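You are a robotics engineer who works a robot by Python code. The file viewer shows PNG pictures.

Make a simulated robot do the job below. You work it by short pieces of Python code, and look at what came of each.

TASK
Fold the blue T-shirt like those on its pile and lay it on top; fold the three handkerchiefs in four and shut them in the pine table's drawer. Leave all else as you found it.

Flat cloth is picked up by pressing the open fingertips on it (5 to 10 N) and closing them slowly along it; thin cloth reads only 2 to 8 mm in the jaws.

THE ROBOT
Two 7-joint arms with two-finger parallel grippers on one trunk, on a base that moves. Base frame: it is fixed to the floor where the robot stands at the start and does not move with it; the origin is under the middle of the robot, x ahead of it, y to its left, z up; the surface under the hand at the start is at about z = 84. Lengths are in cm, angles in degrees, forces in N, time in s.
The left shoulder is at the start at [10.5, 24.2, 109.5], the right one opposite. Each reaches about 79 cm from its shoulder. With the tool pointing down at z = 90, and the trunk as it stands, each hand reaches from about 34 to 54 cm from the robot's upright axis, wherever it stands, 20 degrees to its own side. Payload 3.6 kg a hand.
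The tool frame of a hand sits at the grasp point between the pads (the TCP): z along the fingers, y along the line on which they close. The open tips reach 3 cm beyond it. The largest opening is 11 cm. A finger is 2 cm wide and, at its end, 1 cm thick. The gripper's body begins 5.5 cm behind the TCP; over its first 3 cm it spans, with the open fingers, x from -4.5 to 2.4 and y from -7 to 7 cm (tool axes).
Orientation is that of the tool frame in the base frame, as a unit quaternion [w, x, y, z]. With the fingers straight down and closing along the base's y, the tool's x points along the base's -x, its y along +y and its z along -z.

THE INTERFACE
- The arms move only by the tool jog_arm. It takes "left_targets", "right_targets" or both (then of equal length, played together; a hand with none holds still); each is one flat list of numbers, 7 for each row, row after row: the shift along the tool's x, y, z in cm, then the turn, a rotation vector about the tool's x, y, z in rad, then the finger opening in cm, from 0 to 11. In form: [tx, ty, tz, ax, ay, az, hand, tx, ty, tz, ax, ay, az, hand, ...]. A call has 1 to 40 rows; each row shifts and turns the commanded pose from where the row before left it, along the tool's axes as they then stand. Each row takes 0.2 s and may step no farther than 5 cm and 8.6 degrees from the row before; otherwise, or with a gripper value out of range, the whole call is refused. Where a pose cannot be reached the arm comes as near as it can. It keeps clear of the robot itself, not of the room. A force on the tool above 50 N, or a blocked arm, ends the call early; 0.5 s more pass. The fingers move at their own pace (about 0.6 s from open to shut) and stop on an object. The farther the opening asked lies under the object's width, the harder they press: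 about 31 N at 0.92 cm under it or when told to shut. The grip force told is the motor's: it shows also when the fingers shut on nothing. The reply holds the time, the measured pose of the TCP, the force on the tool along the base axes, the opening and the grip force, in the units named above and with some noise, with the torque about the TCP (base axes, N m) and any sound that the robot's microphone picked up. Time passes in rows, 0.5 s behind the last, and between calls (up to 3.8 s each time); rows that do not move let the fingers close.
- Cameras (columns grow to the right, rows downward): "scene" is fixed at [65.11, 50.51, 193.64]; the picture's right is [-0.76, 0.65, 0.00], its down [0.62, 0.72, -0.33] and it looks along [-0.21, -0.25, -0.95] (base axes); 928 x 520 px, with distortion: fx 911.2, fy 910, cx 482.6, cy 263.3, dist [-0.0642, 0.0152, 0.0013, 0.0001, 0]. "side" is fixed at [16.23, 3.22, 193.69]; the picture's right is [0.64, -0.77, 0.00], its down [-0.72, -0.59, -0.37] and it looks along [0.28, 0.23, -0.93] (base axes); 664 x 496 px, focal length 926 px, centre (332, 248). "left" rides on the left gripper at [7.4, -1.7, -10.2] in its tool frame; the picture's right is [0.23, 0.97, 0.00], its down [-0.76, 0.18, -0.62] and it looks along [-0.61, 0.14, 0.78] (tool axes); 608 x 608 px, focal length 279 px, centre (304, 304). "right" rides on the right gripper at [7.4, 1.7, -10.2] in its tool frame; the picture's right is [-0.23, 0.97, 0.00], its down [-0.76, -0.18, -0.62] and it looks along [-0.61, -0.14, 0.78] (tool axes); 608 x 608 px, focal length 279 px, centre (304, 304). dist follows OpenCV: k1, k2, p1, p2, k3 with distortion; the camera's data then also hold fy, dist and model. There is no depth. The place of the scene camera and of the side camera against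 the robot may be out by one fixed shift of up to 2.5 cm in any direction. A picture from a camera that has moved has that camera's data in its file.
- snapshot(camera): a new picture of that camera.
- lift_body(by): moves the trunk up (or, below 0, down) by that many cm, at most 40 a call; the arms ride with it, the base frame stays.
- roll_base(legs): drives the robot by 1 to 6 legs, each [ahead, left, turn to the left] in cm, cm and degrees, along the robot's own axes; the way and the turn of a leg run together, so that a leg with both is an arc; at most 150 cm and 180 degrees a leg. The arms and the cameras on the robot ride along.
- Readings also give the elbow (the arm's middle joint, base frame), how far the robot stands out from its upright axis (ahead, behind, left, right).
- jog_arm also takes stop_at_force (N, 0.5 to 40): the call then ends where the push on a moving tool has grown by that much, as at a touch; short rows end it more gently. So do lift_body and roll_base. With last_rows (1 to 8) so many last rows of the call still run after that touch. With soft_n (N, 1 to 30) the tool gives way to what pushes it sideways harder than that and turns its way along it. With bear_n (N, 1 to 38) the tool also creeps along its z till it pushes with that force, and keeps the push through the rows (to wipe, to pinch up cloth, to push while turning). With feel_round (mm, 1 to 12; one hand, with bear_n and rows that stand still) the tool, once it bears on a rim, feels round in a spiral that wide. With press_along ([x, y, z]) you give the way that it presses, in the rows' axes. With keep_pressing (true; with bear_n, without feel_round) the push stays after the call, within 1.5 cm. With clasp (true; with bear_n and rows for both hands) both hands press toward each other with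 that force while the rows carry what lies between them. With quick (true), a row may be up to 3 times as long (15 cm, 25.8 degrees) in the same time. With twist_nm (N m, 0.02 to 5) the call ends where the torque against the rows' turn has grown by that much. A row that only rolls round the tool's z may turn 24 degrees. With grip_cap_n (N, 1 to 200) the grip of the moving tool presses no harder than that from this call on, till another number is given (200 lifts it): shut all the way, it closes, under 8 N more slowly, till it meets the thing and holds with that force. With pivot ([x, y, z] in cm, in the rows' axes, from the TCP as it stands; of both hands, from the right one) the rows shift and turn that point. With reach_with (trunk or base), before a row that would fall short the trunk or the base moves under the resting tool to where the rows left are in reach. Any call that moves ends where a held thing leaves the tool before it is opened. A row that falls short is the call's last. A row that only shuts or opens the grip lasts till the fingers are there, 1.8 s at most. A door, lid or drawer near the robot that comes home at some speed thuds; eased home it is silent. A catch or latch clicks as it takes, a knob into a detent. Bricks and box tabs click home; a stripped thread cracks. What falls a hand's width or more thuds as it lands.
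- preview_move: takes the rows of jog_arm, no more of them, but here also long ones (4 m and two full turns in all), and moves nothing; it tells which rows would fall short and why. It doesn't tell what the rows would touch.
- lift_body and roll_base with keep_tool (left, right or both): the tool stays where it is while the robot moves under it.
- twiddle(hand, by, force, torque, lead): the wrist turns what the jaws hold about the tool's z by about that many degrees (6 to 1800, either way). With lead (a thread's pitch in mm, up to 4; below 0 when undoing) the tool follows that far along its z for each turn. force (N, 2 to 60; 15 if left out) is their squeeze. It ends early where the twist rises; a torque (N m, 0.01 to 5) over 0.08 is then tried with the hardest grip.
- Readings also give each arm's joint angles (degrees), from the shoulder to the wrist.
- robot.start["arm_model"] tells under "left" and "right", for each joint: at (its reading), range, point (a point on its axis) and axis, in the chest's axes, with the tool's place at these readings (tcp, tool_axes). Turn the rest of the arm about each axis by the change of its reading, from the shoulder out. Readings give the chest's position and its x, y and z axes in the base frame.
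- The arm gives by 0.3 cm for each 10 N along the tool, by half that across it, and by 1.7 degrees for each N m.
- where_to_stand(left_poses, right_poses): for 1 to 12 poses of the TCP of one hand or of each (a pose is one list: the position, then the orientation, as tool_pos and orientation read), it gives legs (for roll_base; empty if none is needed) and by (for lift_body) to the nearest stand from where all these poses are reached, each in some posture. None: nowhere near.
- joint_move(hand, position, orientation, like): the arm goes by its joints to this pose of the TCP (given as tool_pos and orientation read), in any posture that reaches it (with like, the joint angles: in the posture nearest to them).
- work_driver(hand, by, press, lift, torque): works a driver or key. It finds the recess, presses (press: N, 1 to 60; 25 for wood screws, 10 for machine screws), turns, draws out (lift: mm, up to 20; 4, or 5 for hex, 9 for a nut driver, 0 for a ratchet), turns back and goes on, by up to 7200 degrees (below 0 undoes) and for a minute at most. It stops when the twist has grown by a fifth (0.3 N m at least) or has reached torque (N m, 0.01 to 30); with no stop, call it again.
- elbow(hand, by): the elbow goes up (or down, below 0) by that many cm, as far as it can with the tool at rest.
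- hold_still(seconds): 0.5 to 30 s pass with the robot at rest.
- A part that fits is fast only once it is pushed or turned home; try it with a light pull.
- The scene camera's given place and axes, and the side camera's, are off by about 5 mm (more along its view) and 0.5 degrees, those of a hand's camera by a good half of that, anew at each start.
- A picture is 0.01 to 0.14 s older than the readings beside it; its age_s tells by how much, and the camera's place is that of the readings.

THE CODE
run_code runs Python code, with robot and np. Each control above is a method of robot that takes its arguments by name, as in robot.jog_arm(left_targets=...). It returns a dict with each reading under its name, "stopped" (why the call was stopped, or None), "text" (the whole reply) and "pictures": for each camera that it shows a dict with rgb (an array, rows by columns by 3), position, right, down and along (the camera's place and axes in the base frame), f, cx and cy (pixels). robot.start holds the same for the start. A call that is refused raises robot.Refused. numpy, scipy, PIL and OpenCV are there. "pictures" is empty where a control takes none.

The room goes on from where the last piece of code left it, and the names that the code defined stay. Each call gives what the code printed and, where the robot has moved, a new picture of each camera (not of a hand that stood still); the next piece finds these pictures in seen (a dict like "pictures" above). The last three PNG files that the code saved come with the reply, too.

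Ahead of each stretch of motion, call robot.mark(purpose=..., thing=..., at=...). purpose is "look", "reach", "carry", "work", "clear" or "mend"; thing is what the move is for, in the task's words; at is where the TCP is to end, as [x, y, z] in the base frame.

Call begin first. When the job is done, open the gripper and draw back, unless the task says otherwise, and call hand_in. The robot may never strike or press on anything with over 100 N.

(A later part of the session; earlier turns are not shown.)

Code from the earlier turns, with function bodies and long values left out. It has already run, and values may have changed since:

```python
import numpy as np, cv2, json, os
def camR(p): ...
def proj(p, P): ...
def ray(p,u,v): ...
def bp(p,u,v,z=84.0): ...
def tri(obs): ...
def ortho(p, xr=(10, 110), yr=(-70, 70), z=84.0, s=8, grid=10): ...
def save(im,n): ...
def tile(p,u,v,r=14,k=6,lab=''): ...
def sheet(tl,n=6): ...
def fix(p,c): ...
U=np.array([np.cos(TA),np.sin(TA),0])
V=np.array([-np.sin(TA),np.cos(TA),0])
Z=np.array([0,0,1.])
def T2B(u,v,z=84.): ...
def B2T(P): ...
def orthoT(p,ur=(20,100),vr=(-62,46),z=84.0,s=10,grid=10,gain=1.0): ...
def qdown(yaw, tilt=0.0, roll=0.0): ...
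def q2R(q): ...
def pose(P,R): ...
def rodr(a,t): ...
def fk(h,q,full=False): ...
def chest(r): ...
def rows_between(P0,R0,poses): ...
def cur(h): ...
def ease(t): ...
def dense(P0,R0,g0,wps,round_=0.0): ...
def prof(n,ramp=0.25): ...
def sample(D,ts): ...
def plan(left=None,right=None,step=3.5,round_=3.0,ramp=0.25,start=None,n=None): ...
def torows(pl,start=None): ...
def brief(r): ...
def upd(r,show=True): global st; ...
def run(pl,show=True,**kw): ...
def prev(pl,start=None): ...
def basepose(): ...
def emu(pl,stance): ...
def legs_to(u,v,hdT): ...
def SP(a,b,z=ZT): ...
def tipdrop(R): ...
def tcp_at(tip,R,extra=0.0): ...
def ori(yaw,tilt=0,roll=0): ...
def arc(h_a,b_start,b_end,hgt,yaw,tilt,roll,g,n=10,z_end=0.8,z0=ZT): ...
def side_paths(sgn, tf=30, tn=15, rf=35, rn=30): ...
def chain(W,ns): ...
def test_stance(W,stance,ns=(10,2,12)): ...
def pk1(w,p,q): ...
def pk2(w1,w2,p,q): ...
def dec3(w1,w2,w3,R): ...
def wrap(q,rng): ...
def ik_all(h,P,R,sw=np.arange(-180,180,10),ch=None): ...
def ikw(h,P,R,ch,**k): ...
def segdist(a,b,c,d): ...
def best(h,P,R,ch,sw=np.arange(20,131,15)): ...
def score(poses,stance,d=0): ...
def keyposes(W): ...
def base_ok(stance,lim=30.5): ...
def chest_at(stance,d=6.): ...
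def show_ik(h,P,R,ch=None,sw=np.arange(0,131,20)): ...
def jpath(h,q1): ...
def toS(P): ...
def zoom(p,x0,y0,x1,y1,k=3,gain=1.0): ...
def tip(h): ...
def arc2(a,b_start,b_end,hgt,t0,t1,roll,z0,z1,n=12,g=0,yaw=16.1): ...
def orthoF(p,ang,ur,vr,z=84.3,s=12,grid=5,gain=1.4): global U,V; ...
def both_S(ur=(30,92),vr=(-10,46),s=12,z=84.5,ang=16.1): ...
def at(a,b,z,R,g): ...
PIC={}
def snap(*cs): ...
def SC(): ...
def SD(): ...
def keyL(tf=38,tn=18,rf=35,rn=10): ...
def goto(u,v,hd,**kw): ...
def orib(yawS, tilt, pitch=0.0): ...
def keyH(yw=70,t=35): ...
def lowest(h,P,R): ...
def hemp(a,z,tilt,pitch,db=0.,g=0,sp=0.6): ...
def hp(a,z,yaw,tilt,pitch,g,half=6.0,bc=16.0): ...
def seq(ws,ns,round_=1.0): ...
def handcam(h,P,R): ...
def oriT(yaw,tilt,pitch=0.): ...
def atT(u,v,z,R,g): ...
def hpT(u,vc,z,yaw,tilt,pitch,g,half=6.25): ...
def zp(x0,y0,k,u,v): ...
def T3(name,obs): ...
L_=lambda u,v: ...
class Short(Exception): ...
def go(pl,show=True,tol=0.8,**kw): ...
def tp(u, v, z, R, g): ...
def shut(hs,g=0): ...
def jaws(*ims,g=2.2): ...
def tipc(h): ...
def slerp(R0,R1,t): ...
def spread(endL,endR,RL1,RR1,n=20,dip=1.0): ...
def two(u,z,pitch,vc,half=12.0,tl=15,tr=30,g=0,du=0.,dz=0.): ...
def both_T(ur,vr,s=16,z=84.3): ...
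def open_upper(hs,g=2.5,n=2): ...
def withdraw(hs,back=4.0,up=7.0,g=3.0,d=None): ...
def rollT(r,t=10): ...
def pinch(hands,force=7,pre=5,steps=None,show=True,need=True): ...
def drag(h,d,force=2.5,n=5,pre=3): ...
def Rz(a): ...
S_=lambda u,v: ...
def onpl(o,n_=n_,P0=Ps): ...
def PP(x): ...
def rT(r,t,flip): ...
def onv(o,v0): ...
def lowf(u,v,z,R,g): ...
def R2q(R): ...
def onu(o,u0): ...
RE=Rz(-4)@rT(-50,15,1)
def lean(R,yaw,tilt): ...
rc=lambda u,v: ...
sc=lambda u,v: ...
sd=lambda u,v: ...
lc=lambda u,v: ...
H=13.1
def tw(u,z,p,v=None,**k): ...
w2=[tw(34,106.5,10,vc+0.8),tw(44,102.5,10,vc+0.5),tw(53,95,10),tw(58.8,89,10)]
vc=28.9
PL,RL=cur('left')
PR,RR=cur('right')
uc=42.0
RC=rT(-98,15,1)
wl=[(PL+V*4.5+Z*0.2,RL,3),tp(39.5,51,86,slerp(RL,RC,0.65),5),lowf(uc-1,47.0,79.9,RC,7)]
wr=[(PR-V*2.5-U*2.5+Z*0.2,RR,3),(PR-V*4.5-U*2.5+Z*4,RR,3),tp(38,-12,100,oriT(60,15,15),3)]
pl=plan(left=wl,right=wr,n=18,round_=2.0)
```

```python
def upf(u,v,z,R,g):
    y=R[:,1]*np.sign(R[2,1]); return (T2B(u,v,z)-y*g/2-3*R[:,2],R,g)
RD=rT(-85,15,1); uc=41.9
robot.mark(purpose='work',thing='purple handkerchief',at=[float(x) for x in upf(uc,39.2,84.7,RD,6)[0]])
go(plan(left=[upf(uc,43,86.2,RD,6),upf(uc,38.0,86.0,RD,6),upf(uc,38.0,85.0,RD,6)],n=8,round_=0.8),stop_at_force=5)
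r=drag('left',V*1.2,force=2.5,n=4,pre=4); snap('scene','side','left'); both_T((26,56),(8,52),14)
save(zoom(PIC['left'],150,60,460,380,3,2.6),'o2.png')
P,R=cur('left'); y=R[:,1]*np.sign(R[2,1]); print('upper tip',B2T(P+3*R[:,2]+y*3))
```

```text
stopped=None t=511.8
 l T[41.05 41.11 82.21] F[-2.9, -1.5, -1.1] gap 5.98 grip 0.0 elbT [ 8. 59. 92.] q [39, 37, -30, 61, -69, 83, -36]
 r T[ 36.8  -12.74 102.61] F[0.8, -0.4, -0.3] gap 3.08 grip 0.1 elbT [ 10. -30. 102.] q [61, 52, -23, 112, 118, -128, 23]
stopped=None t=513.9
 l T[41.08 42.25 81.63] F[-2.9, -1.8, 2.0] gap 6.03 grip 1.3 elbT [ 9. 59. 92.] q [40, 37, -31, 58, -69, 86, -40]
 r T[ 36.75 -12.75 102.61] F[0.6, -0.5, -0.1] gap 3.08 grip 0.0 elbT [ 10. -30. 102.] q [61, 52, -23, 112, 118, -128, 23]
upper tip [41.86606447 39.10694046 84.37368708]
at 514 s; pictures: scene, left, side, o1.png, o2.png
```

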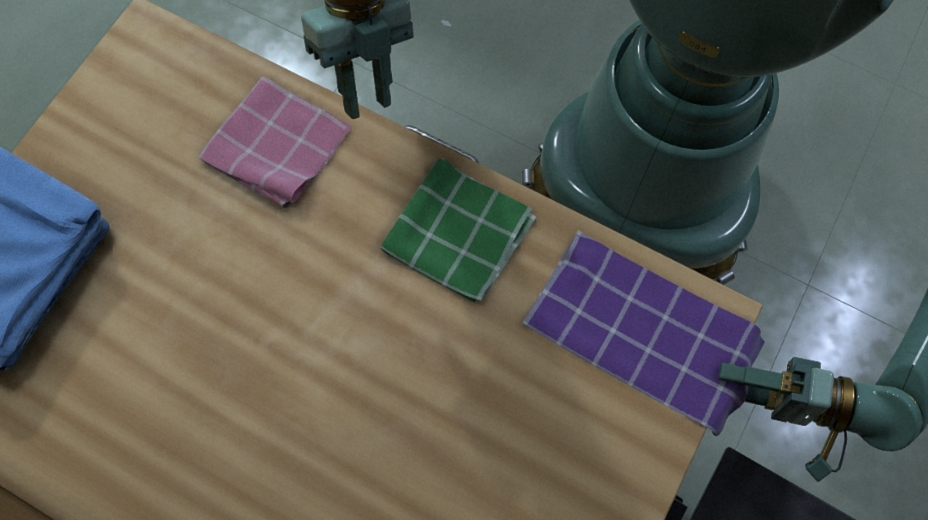

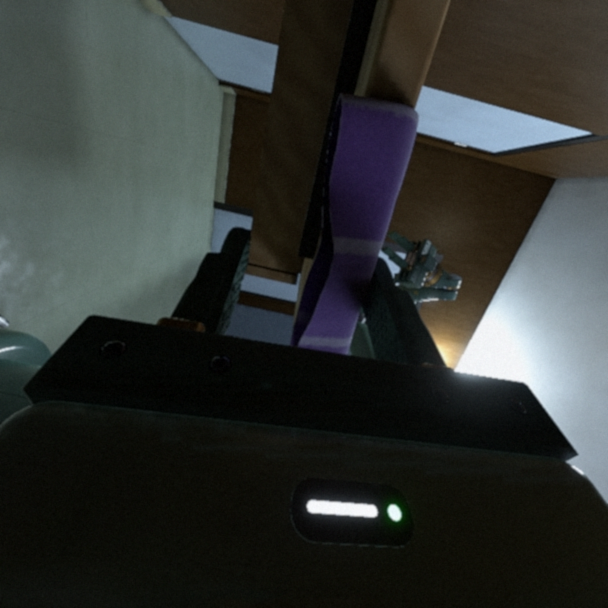

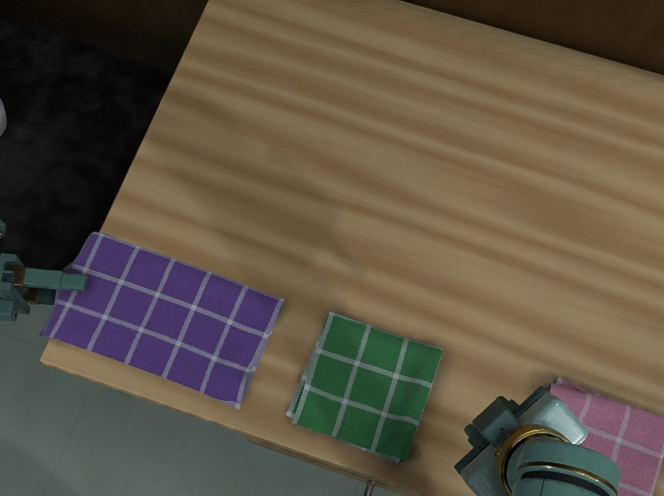

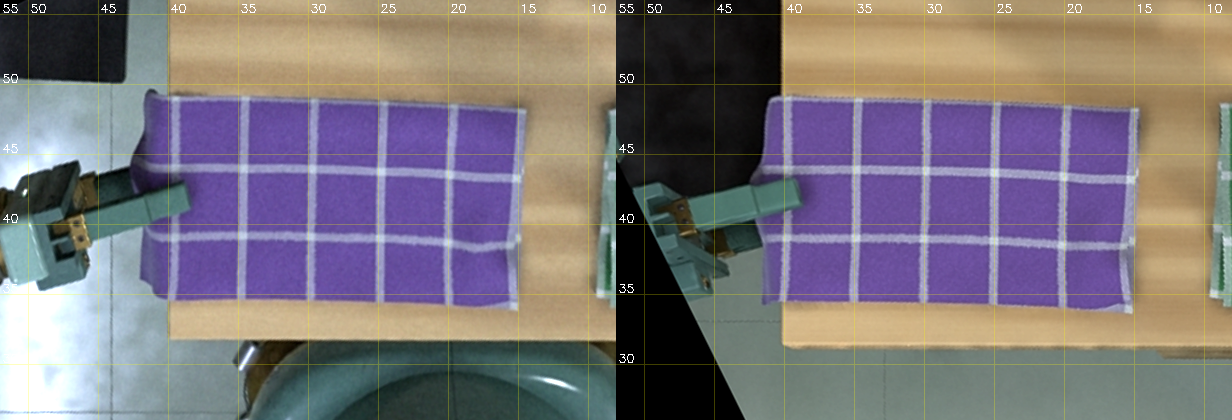

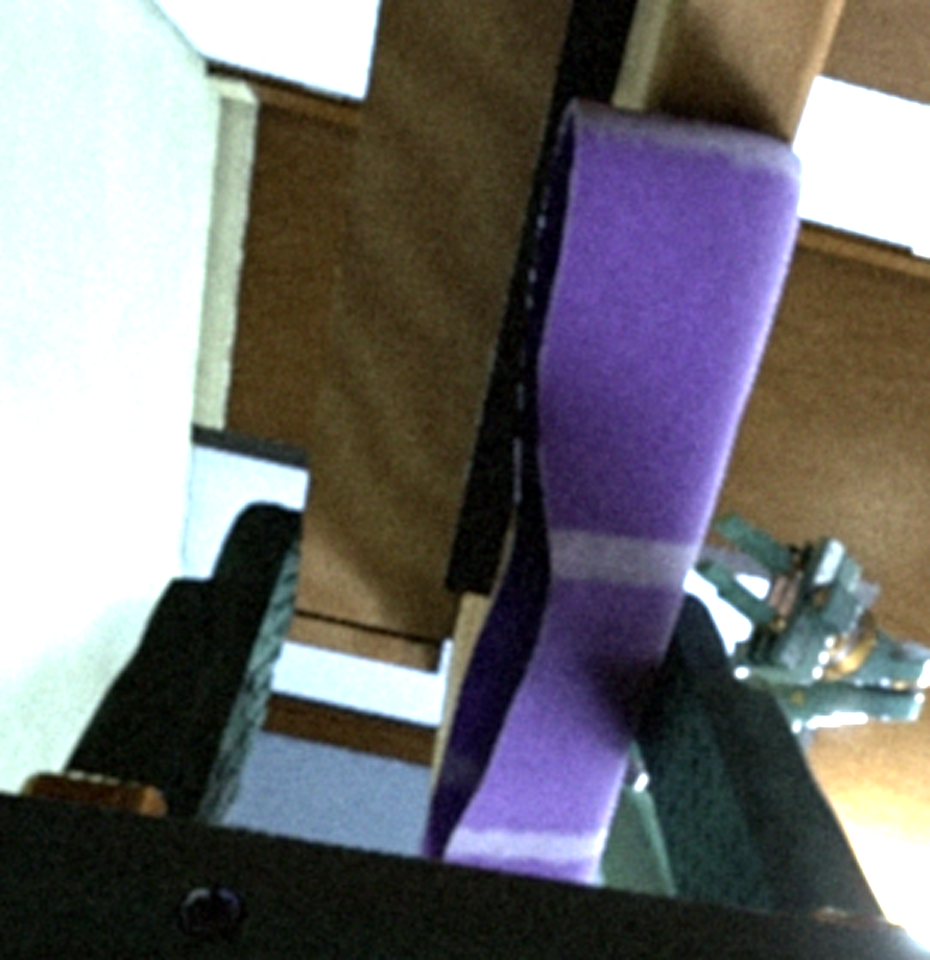

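```python
robot.mark(purpose='reach',thing='purple handkerchief',at=[float(x) for x in lowf(uc,41.2,84.4,RC,0)[0]])
pl={'left':[lowf(uc,v,z,rT(r_,15,1),g) for v,z,r_,g in [(39.5,79.3,-88,6),(39.1,80.2,-92,6),(39.1,80.85,-95,6),(39.7,81.15,-96,6),(40.4,81.4,-96,6),(41.1,81.7,-96,6),(41.55,82.3,-96,6),(41.6,83.2,-96,6),(41.45,84.0,-96,6)]]}
go(pl,stop_at_force=6); snap('scene','side','left')
save(zoom(PIC['left'],150,60,460,380,3,2.5),'o2.png'); save(np.hstack([zoom(SC(),690,290,810,440,5,1.8),zoom(SD(),0,225,120,375,5,1.8)]),'o1.png')
```

```text
stopped=None t=517.0
 l T[41.16 44.74 86.55] F[-2.8, -1.5, -1.1] gap 5.98 grip 0.0 elbT [ 9. 60. 93.] q [41, 38, -28, 57, -63, 93, -40]
 r T[ 36.76 -12.74 102.63] F[0.5, -0.1, -0.1] gap 3.08 grip 0.0 elbT [ 10. -30. 102.] q [61, 52, -23, 112, 118, -128, 23]
at 517 s; pictures: scene, left, side, o2.png, o1.png
```

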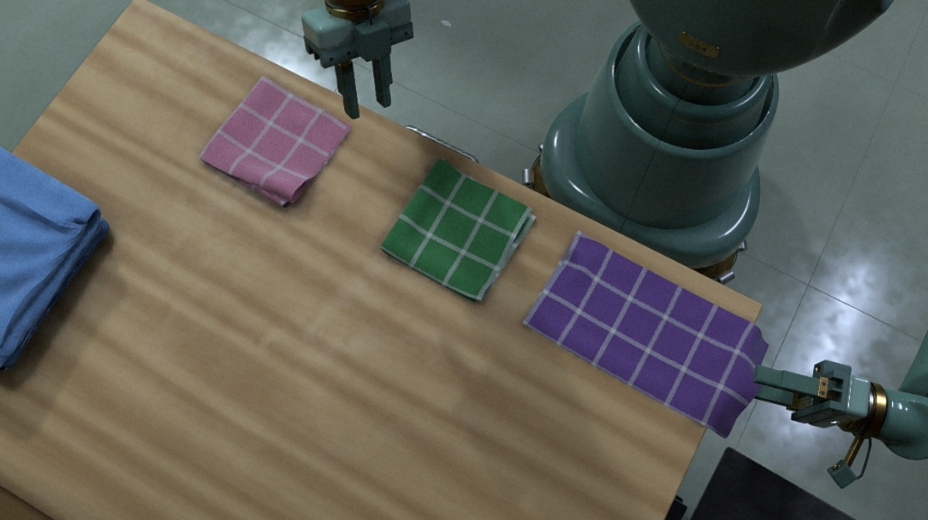

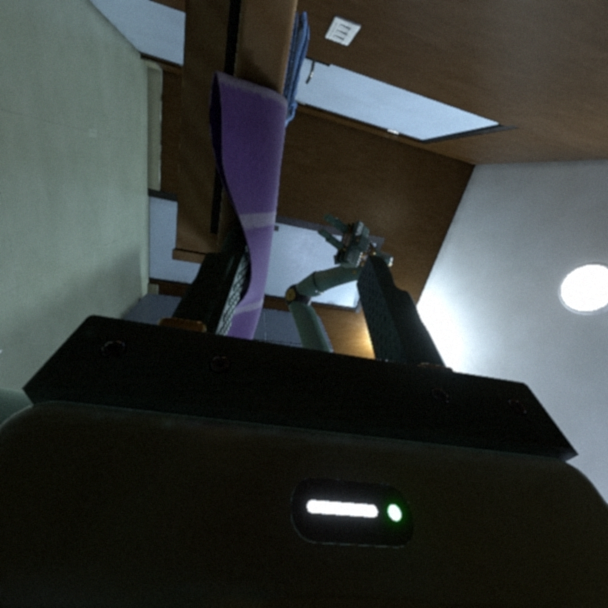

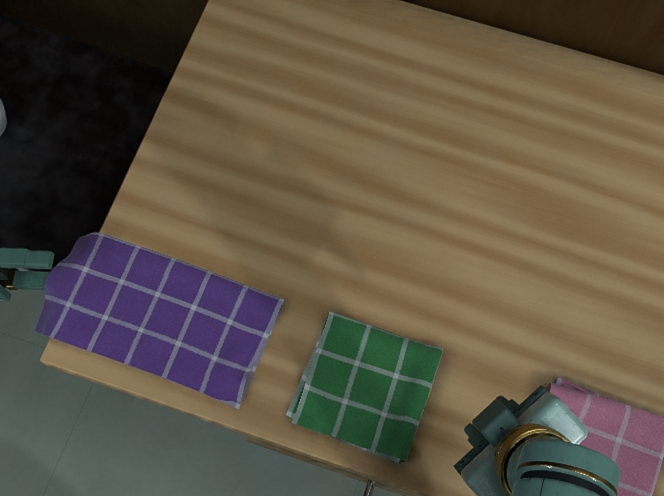

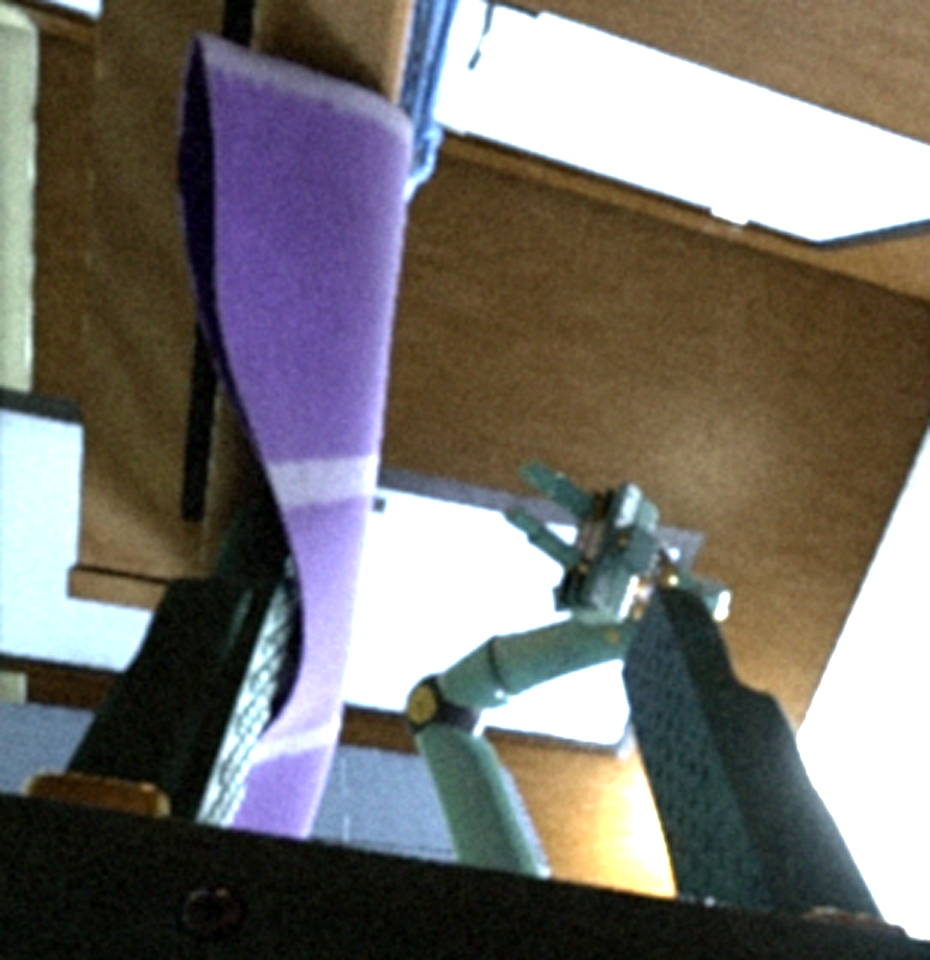

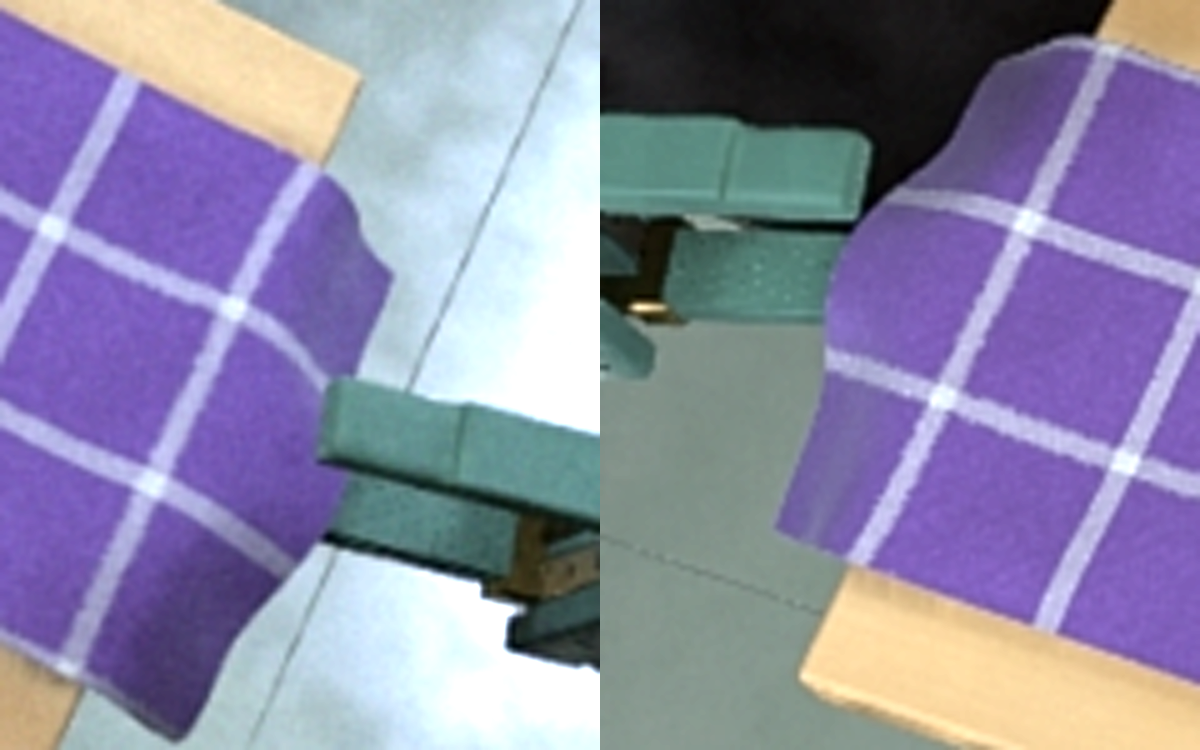

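```python
pl={'left':[lowf(uc,v,z,rT(r_,15,1),g) for v,z,r_,g in [(41.35,84.25,-94,4.3),(41.25,84.4,-92,2.7),(41.2,84.5,-90,1.2),(41.2,85.05,-90,0)]]}
go(pl,show=False); r=shut(['left'])
if r['left_finger_gap']<0.08: raise Short('empty')
snap('scene','side','left')
save(zoom(PIC['left'],150,60,460,380,3,2.5),'o2.png'); save(np.hstack([zoom(SC(),690,290,810,440,5,1.8),zoom(SD(),0,225,120,375,5,1.8)]),'o1.png')
print(B2T(tipc('left')))
```

```text
stopped=None t=518.8
 l T[41.14 44.12 84.99] F[-2.8, -1.8, -1.0] gap 0.22 grip 30.8 elbT [ 8. 61. 93.] q [41, 39, -29, 59, -66, 89, -39]
 r T[ 36.78 -12.73 102.62] F[0.5, -0.2, -0.3] gap 3.08 grip 0.0 elbT [ 10. -30. 102.] q [61, 52, -23, 112, 118, -128, 23]
[41.91095615 41.21857801 84.99547178]
at 519 s; pictures: scene, left, side, o2.png, o1.png
```

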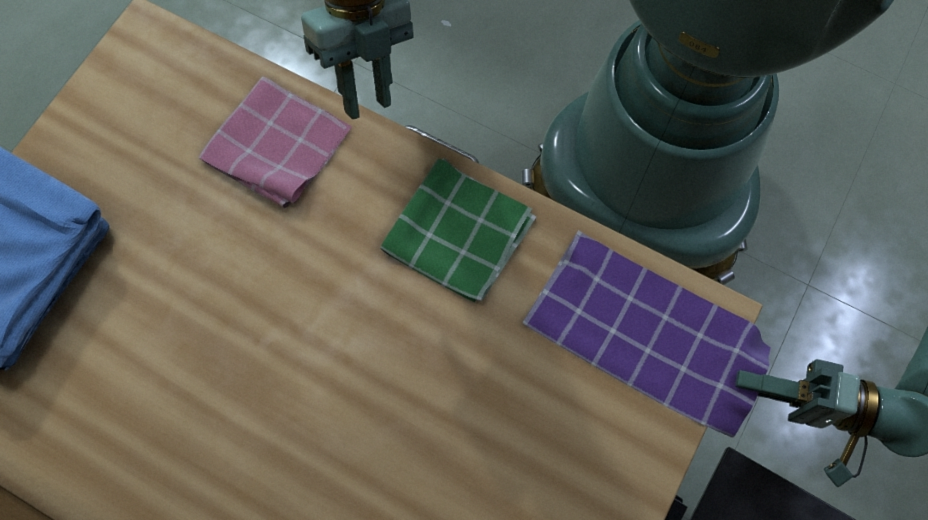

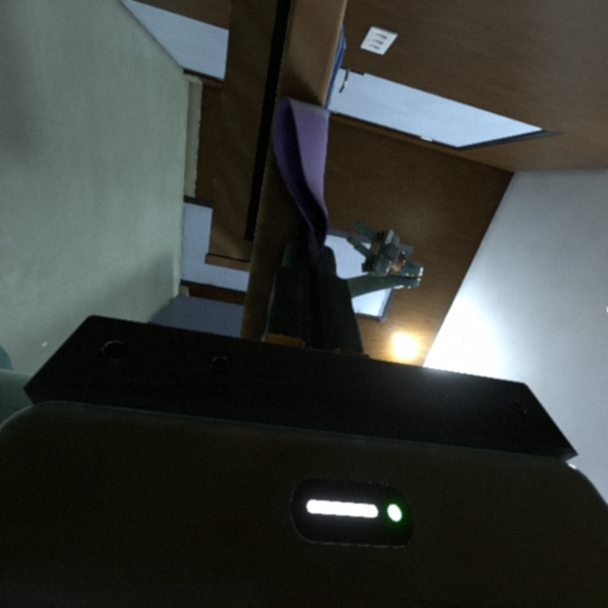

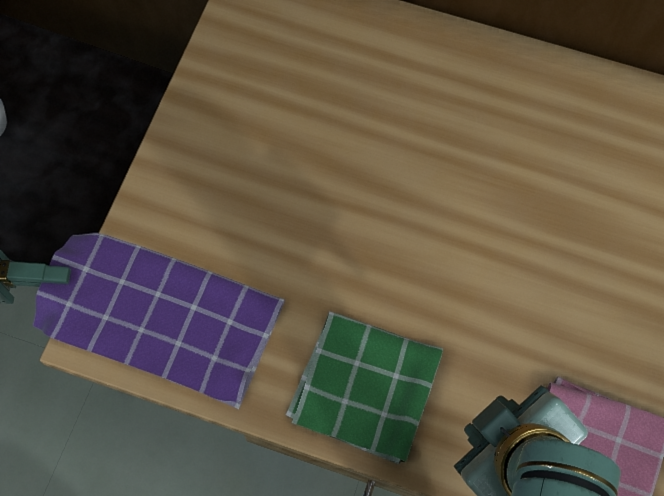

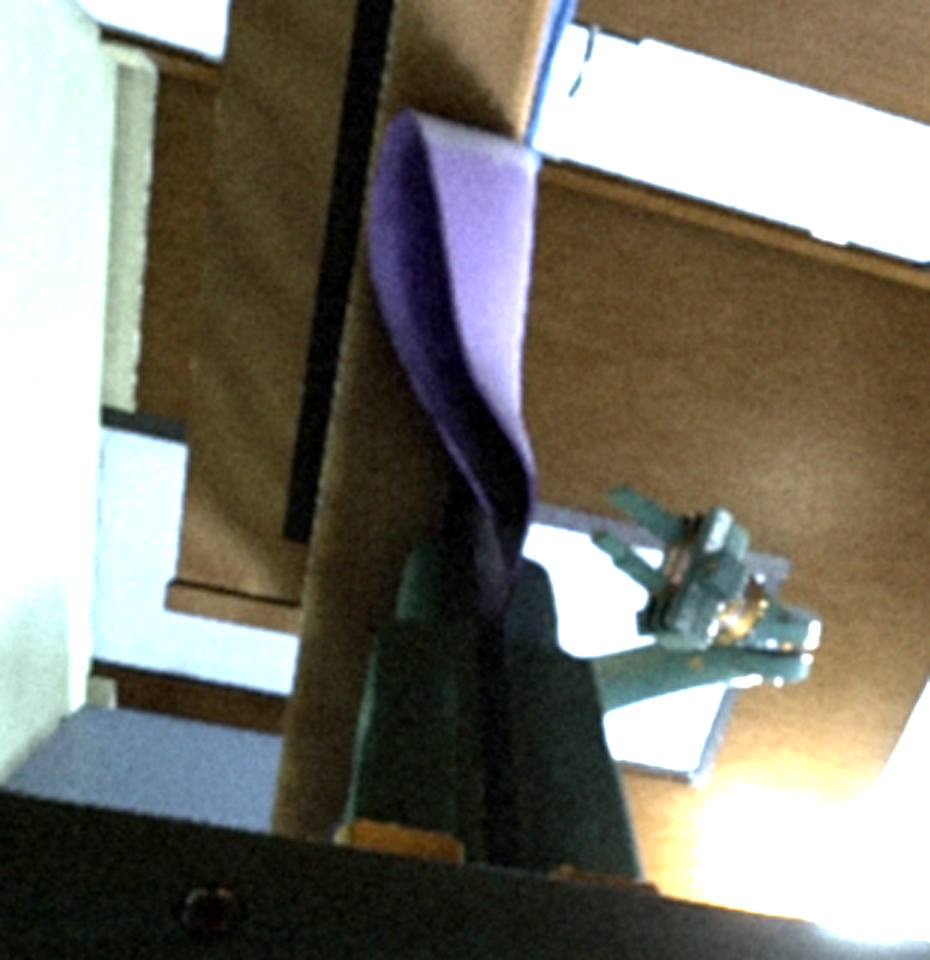

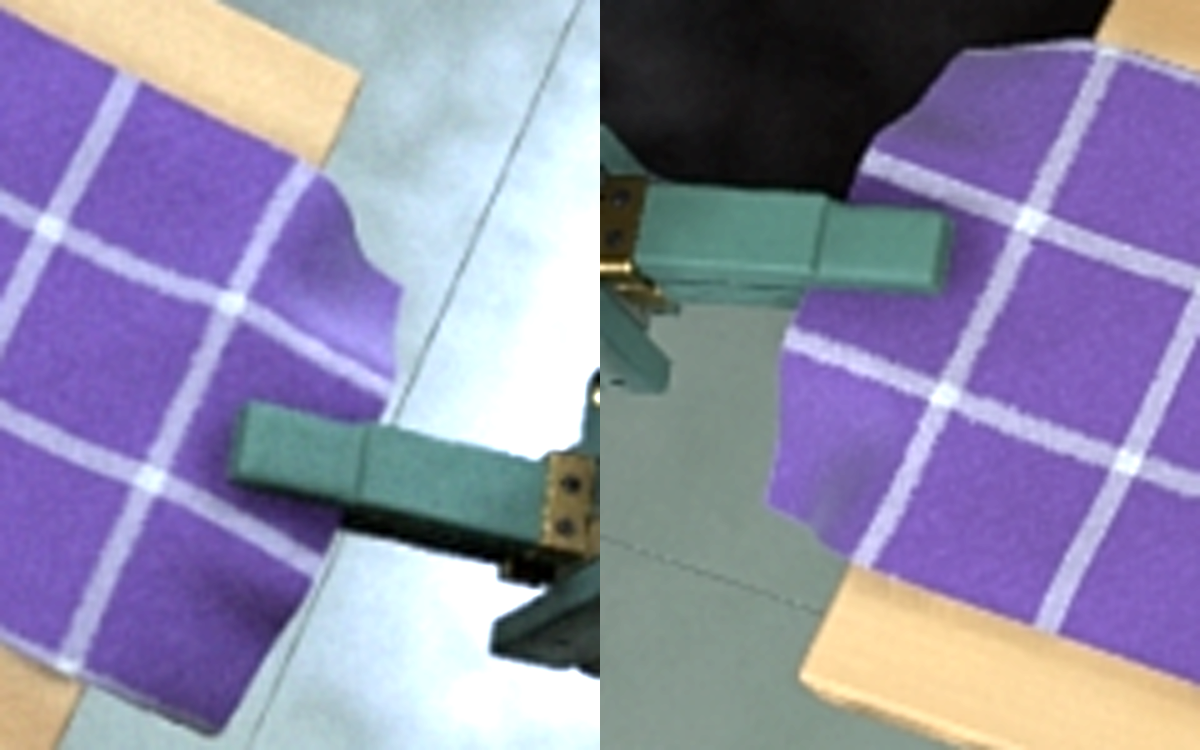

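```python
for sh in (12,16):
  for t in (15,25):
    w1=[tp(uc,40,88.5,rT(-72,15,1),0),tp(uc,36.5,93,rT(-30,15,1),0)]
    w2=[tp(uc-0.3,36.5-1,93,rT(0,t,1),0),tp(41.3,19.5+sh,89.5,rT(32,t,1),0),tp(41.2,17.7+sh,86.0,rT(42,t,1),0),tp(41.2,14+sh,87,rT(42,t,1),3),tp(41.2,13+sh,95,rT(35,t,1),3)]
    print(sh,t,prev(plan(left=w1+w2,n=30))[:200],lowest('left',*w2[2][:2]))
```

```text
12 15 every row is in reach (np.float64(86.6), np.float64(95.6), np.float64(96.8))
12 25 every row is in reach (np.float64(85.6), np.float64(96.0), np.float64(95.8))
16 15 every row is in reach (np.float64(86.6), np.float64(95.6), np.float64(96.8))
16 25 every row is in reach (np.float64(85.6), np.float64(96.0), np.float64(95.8))
at 519 s; pictures: scene, side
```

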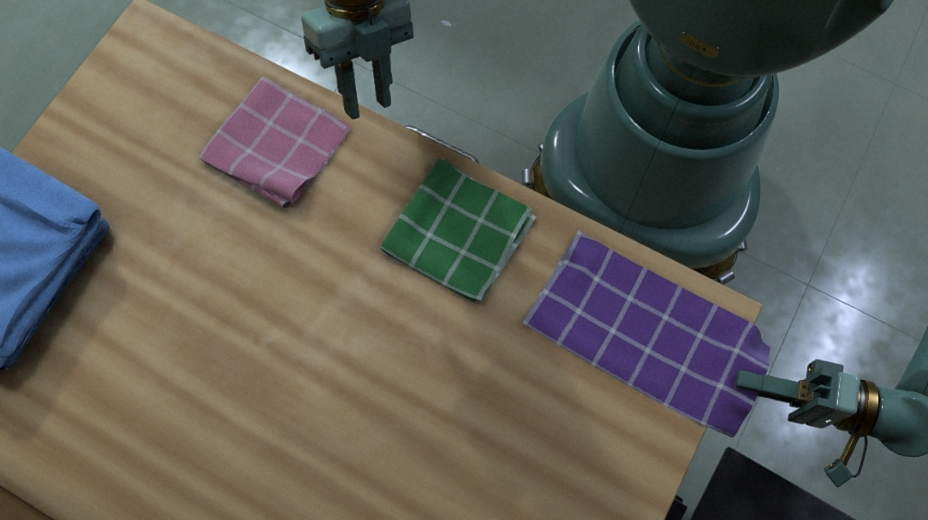

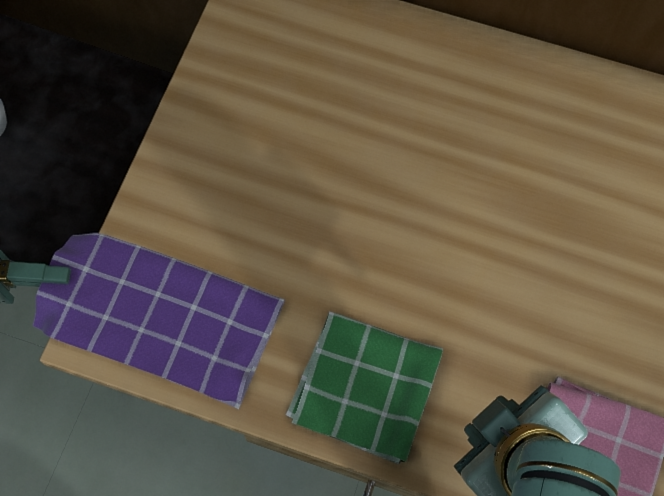

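```python
robot.mark(purpose='work',thing='purple handkerchief',at=[float(x) for x in T2B(40.5,15.7,88.5)])
w1=[tp(uc,40.3,88.5,rT(-70,15,1),0),tp(uc,37.8,92,rT(-32,15,1),0),tp(uc,35,93.4,rT(2,15,1),0)]
go(plan(left=w1,n=13),show=False)
r=upd(robot.roll_base(legs=[[0,-12,0]]),False); print(B2T(basepose()[0]),basepose()[1]-20.8,B2T(tipc('left')))
RE=Rz(-3)@rT(42,15,1)
go(plan(left=[tp(41.4,19.6,89.7,rT(30,15,1),0),tp(41.2,17.8,86.8,RE,0)],n=7)); snap('scene','side','left'); both_T((26,56),(5,38),18)
```

```text
Traceback (most recent call last):
  File "code179", line 3, in <module>
    go(plan(left=w1,n=13),show=False)
    ~~^^^^^^^^^^^^^^^^^^^^^^^^^^^^^^^
  File "code55", line 6, in go
    r=run(pl,show=show,**kw)
  File "code9", line 55, in run
    r=upd(robot.jog_arm(**torows(part),**kw),show and (i+40>=n))
          ~~~~~~~~~~~~~^^^^^^^^^^^^^^^^^^^^^
Refused: row 5 steps farther than a row can; nothing moved
at 519 s; pictures: scene, side
```

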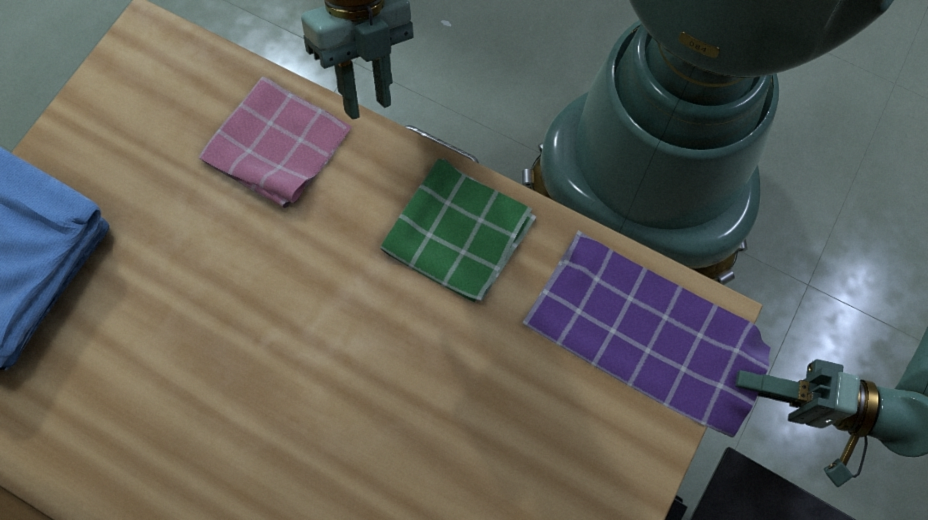

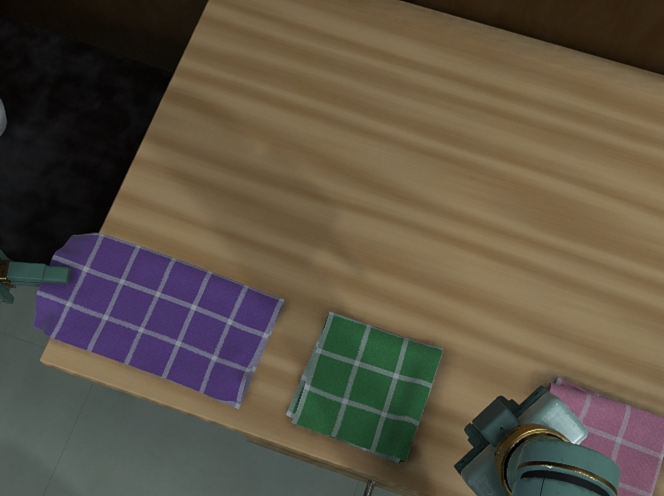

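```python
go(plan(left=w1,n=16),show=False)
r=upd(robot.roll_base(legs=[[0,-12,0]]),False); print(B2T(basepose()[0]),basepose()[1]-20.8,B2T(tipc('left')))
RE=Rz(-3)@rT(42,15,1)
go(plan(left=[tp(41.4,19.6,89.7,rT(30,15,1),0),tp(41.2,17.8,86.8,RE,0)],n=8)); snap('scene','side','left'); both_T((26,56),(5,38),18)
```

```text
[-15.63535492   6.12116626   0.        ] -0.6999999999999993 [41.76557438 23.15323598 93.41638415]
stopped=None t=526.7
 l T[40.3  15.97 89.03] F[1.7, 1.4, -0.1] gap 0.22 grip 30.5 elbT [ 25.  28. 116.] q [108, 1, -120, 79, -145, 120, 30]
 r T[ 36.72 -24.5  102.65] F[0.4, -0.3, -0.2] gap 3.08 grip 0.1 elbT [ 10. -42. 103.] q [61, 52, -23, 112, 118, -128, 23]
at 527 s; pictures: scene, right, left, side, o1.png
```

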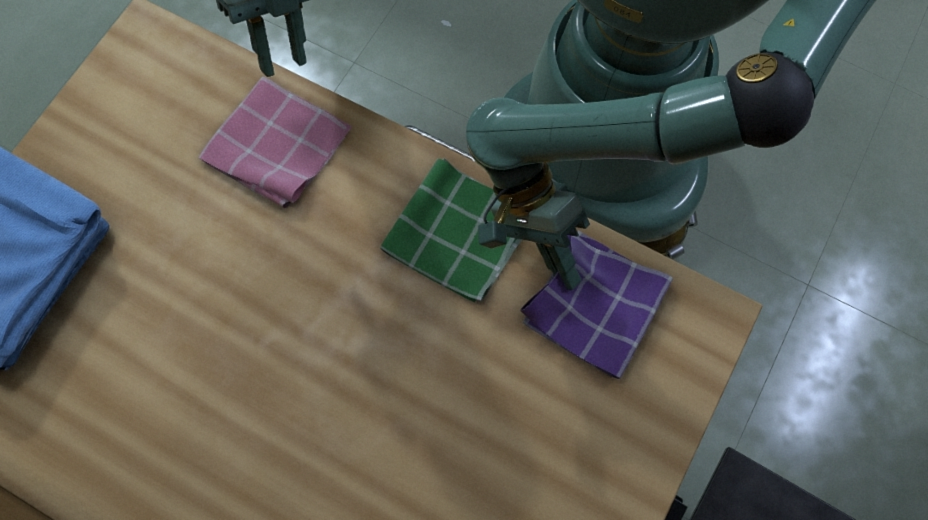

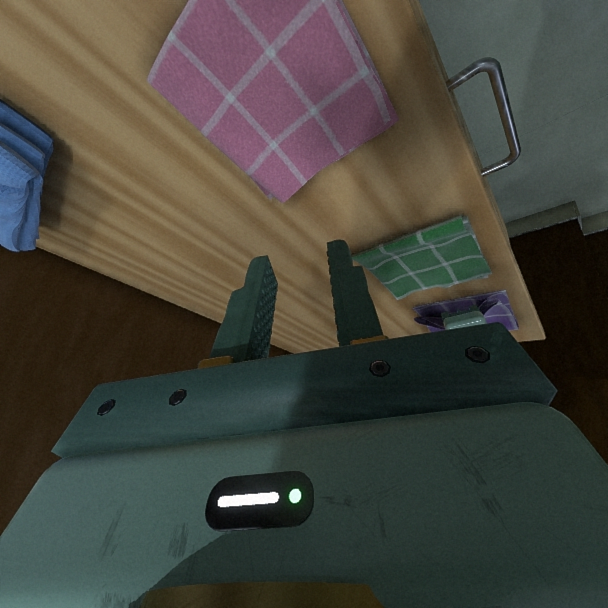

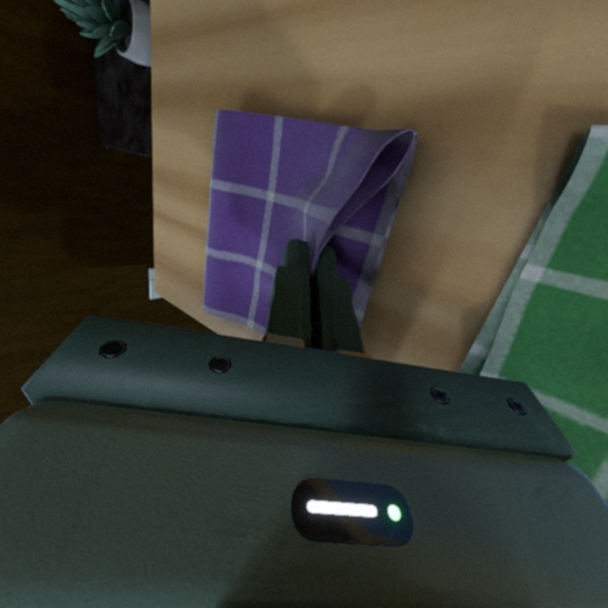

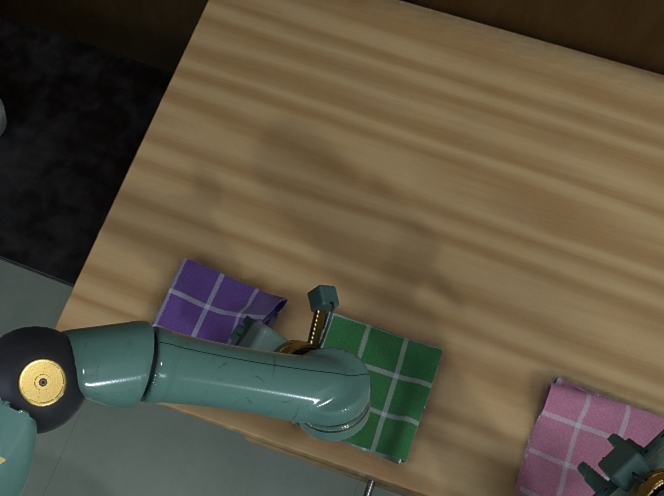

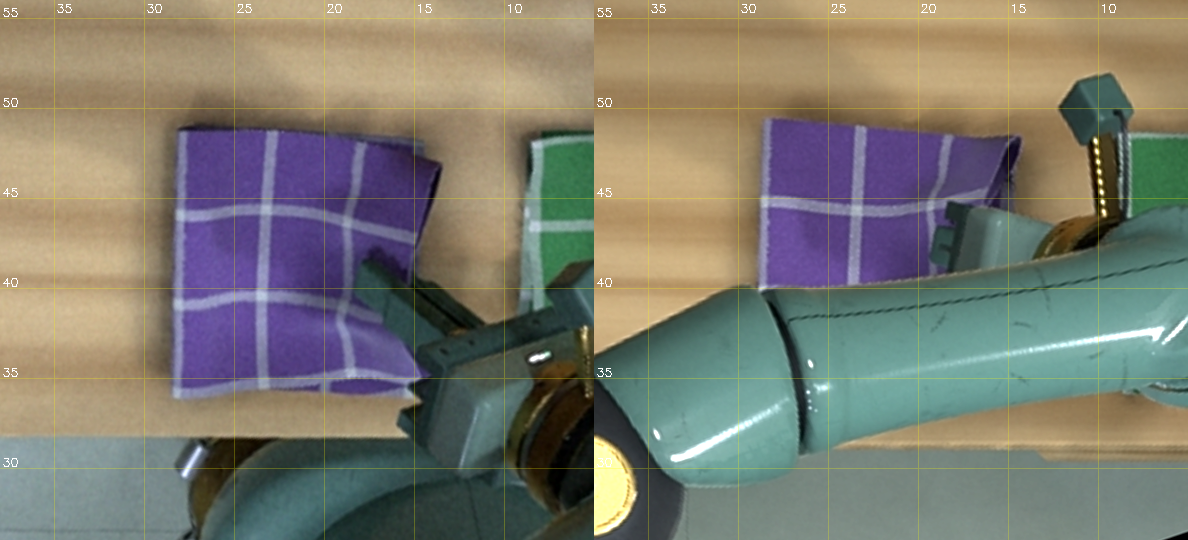

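```python
go(plan(left=[tp(41.2,18.15,86.05,RE,0)],n=2),show=False)
robot.mark(purpose='clear',thing='purple handkerchief',at=[float(x) for x in T2B(38,16,103)])
go(open_upper(['left']),show=False)
P,R=cur('left')
pl=plan(left=[(P-V*3.7+Z*0.4,R,3),(P-V*4.5+Z*5,R,3),tp(38,17,100,rT(10,15,1),4)],n=10,round_=1.5)
go(pl); snap('scene','side','right','left'); both_T((22,56),(-40,36),9)
```

```text
stopped=None t=531.0
 l T[ 37.19  16.49 102.9 ] F[-0.2, 0.3, -0.8] gap 3.92 grip 0.0 elbT [ 22.  41. 121.] q [116, 25, -94, 101, -133, 117, 35]
 r T[ 36.71 -24.5  102.65] F[0.4, -0.1, -0.1] gap 3.08 grip 0.1 elbT [ 10. -42. 102.] q [61, 52, -23, 112, 118, -128, 23]
at 531 s; pictures: scene, left, side, o1.png
```

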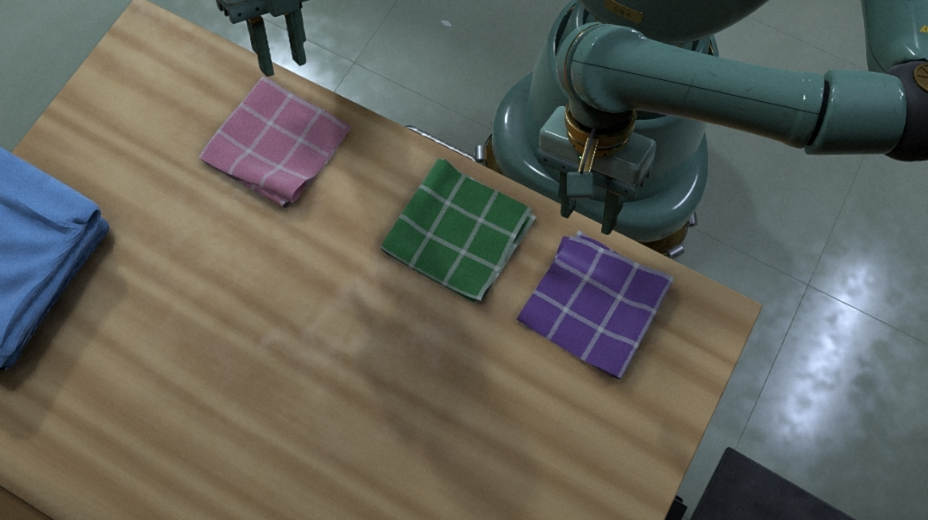

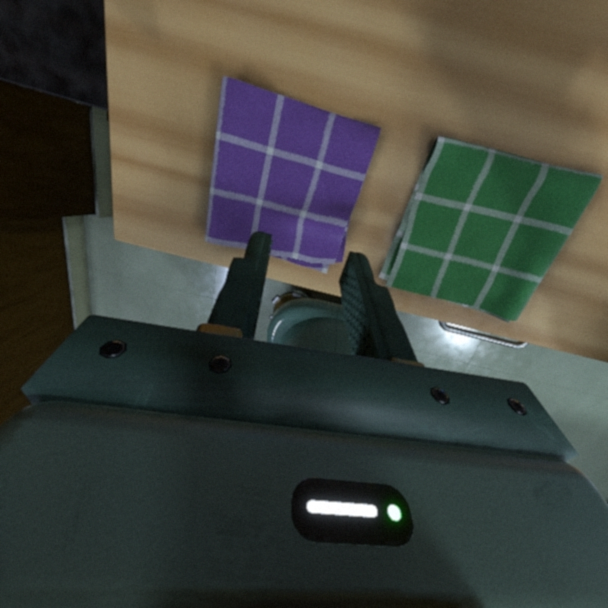

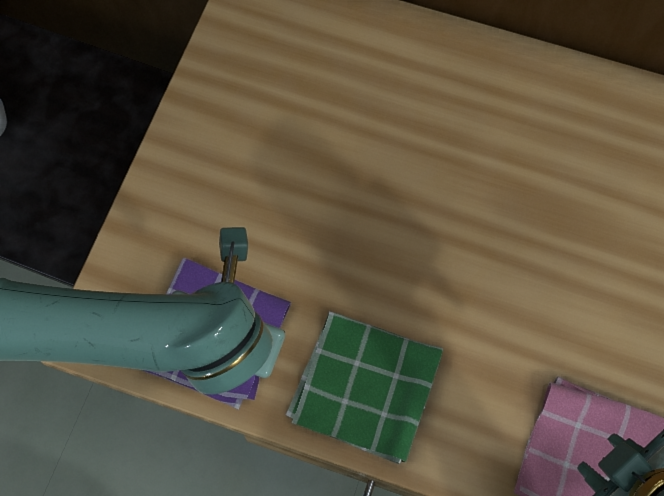

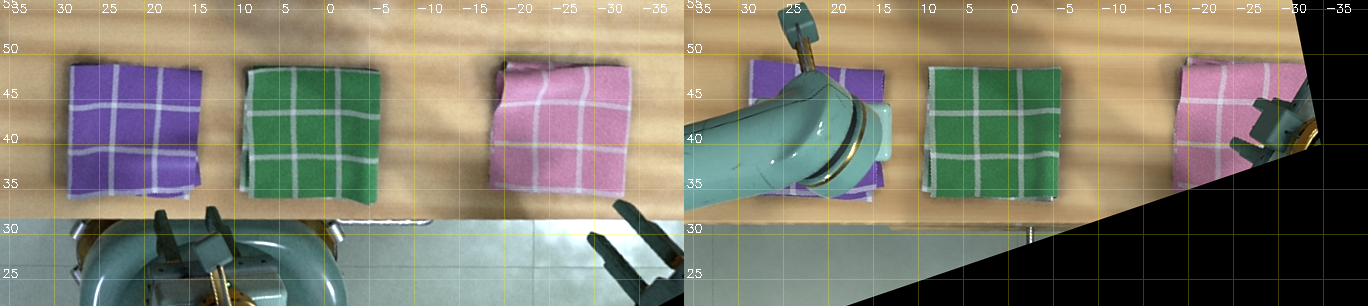

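```python
save(np.hstack([zoom(PIC['right'],430,40,550,190,5,1.6),zoom(PIC['left'],425,270,545,420,5,1.8)]),'o1.png')
save(np.hstack([zoom(SC(),395,100,495,180,7,1.5),zoom(SD(),320,416,420,496,7,1.5)]),'o2.png')
```

```text
at 531 s; pictures: o1.png, o2.png
```

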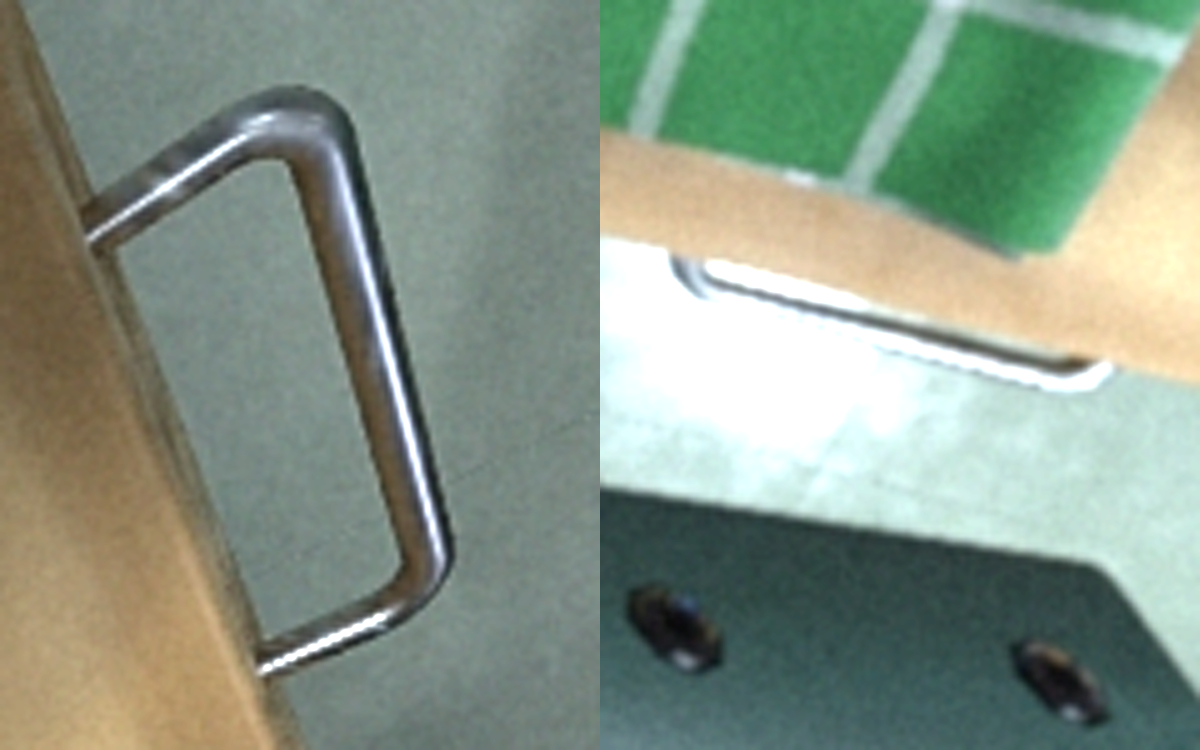

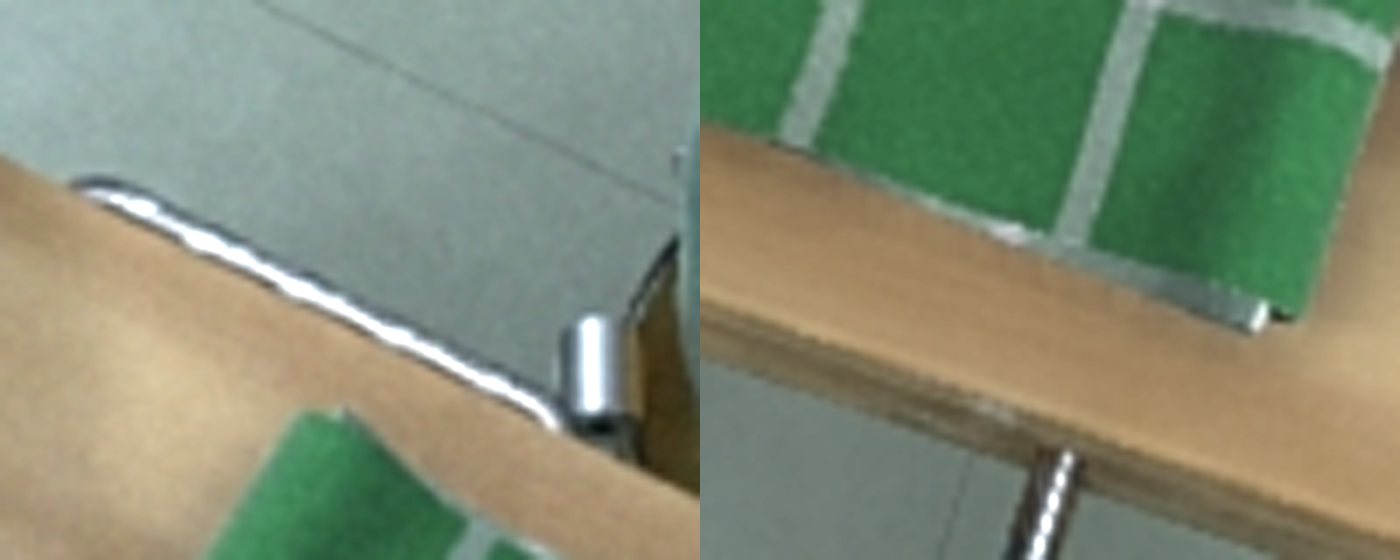

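```python
import inspect
snap('scene','side','left','right')
```

```text
at 531 s; pictures: none, as the robot has not moved
```

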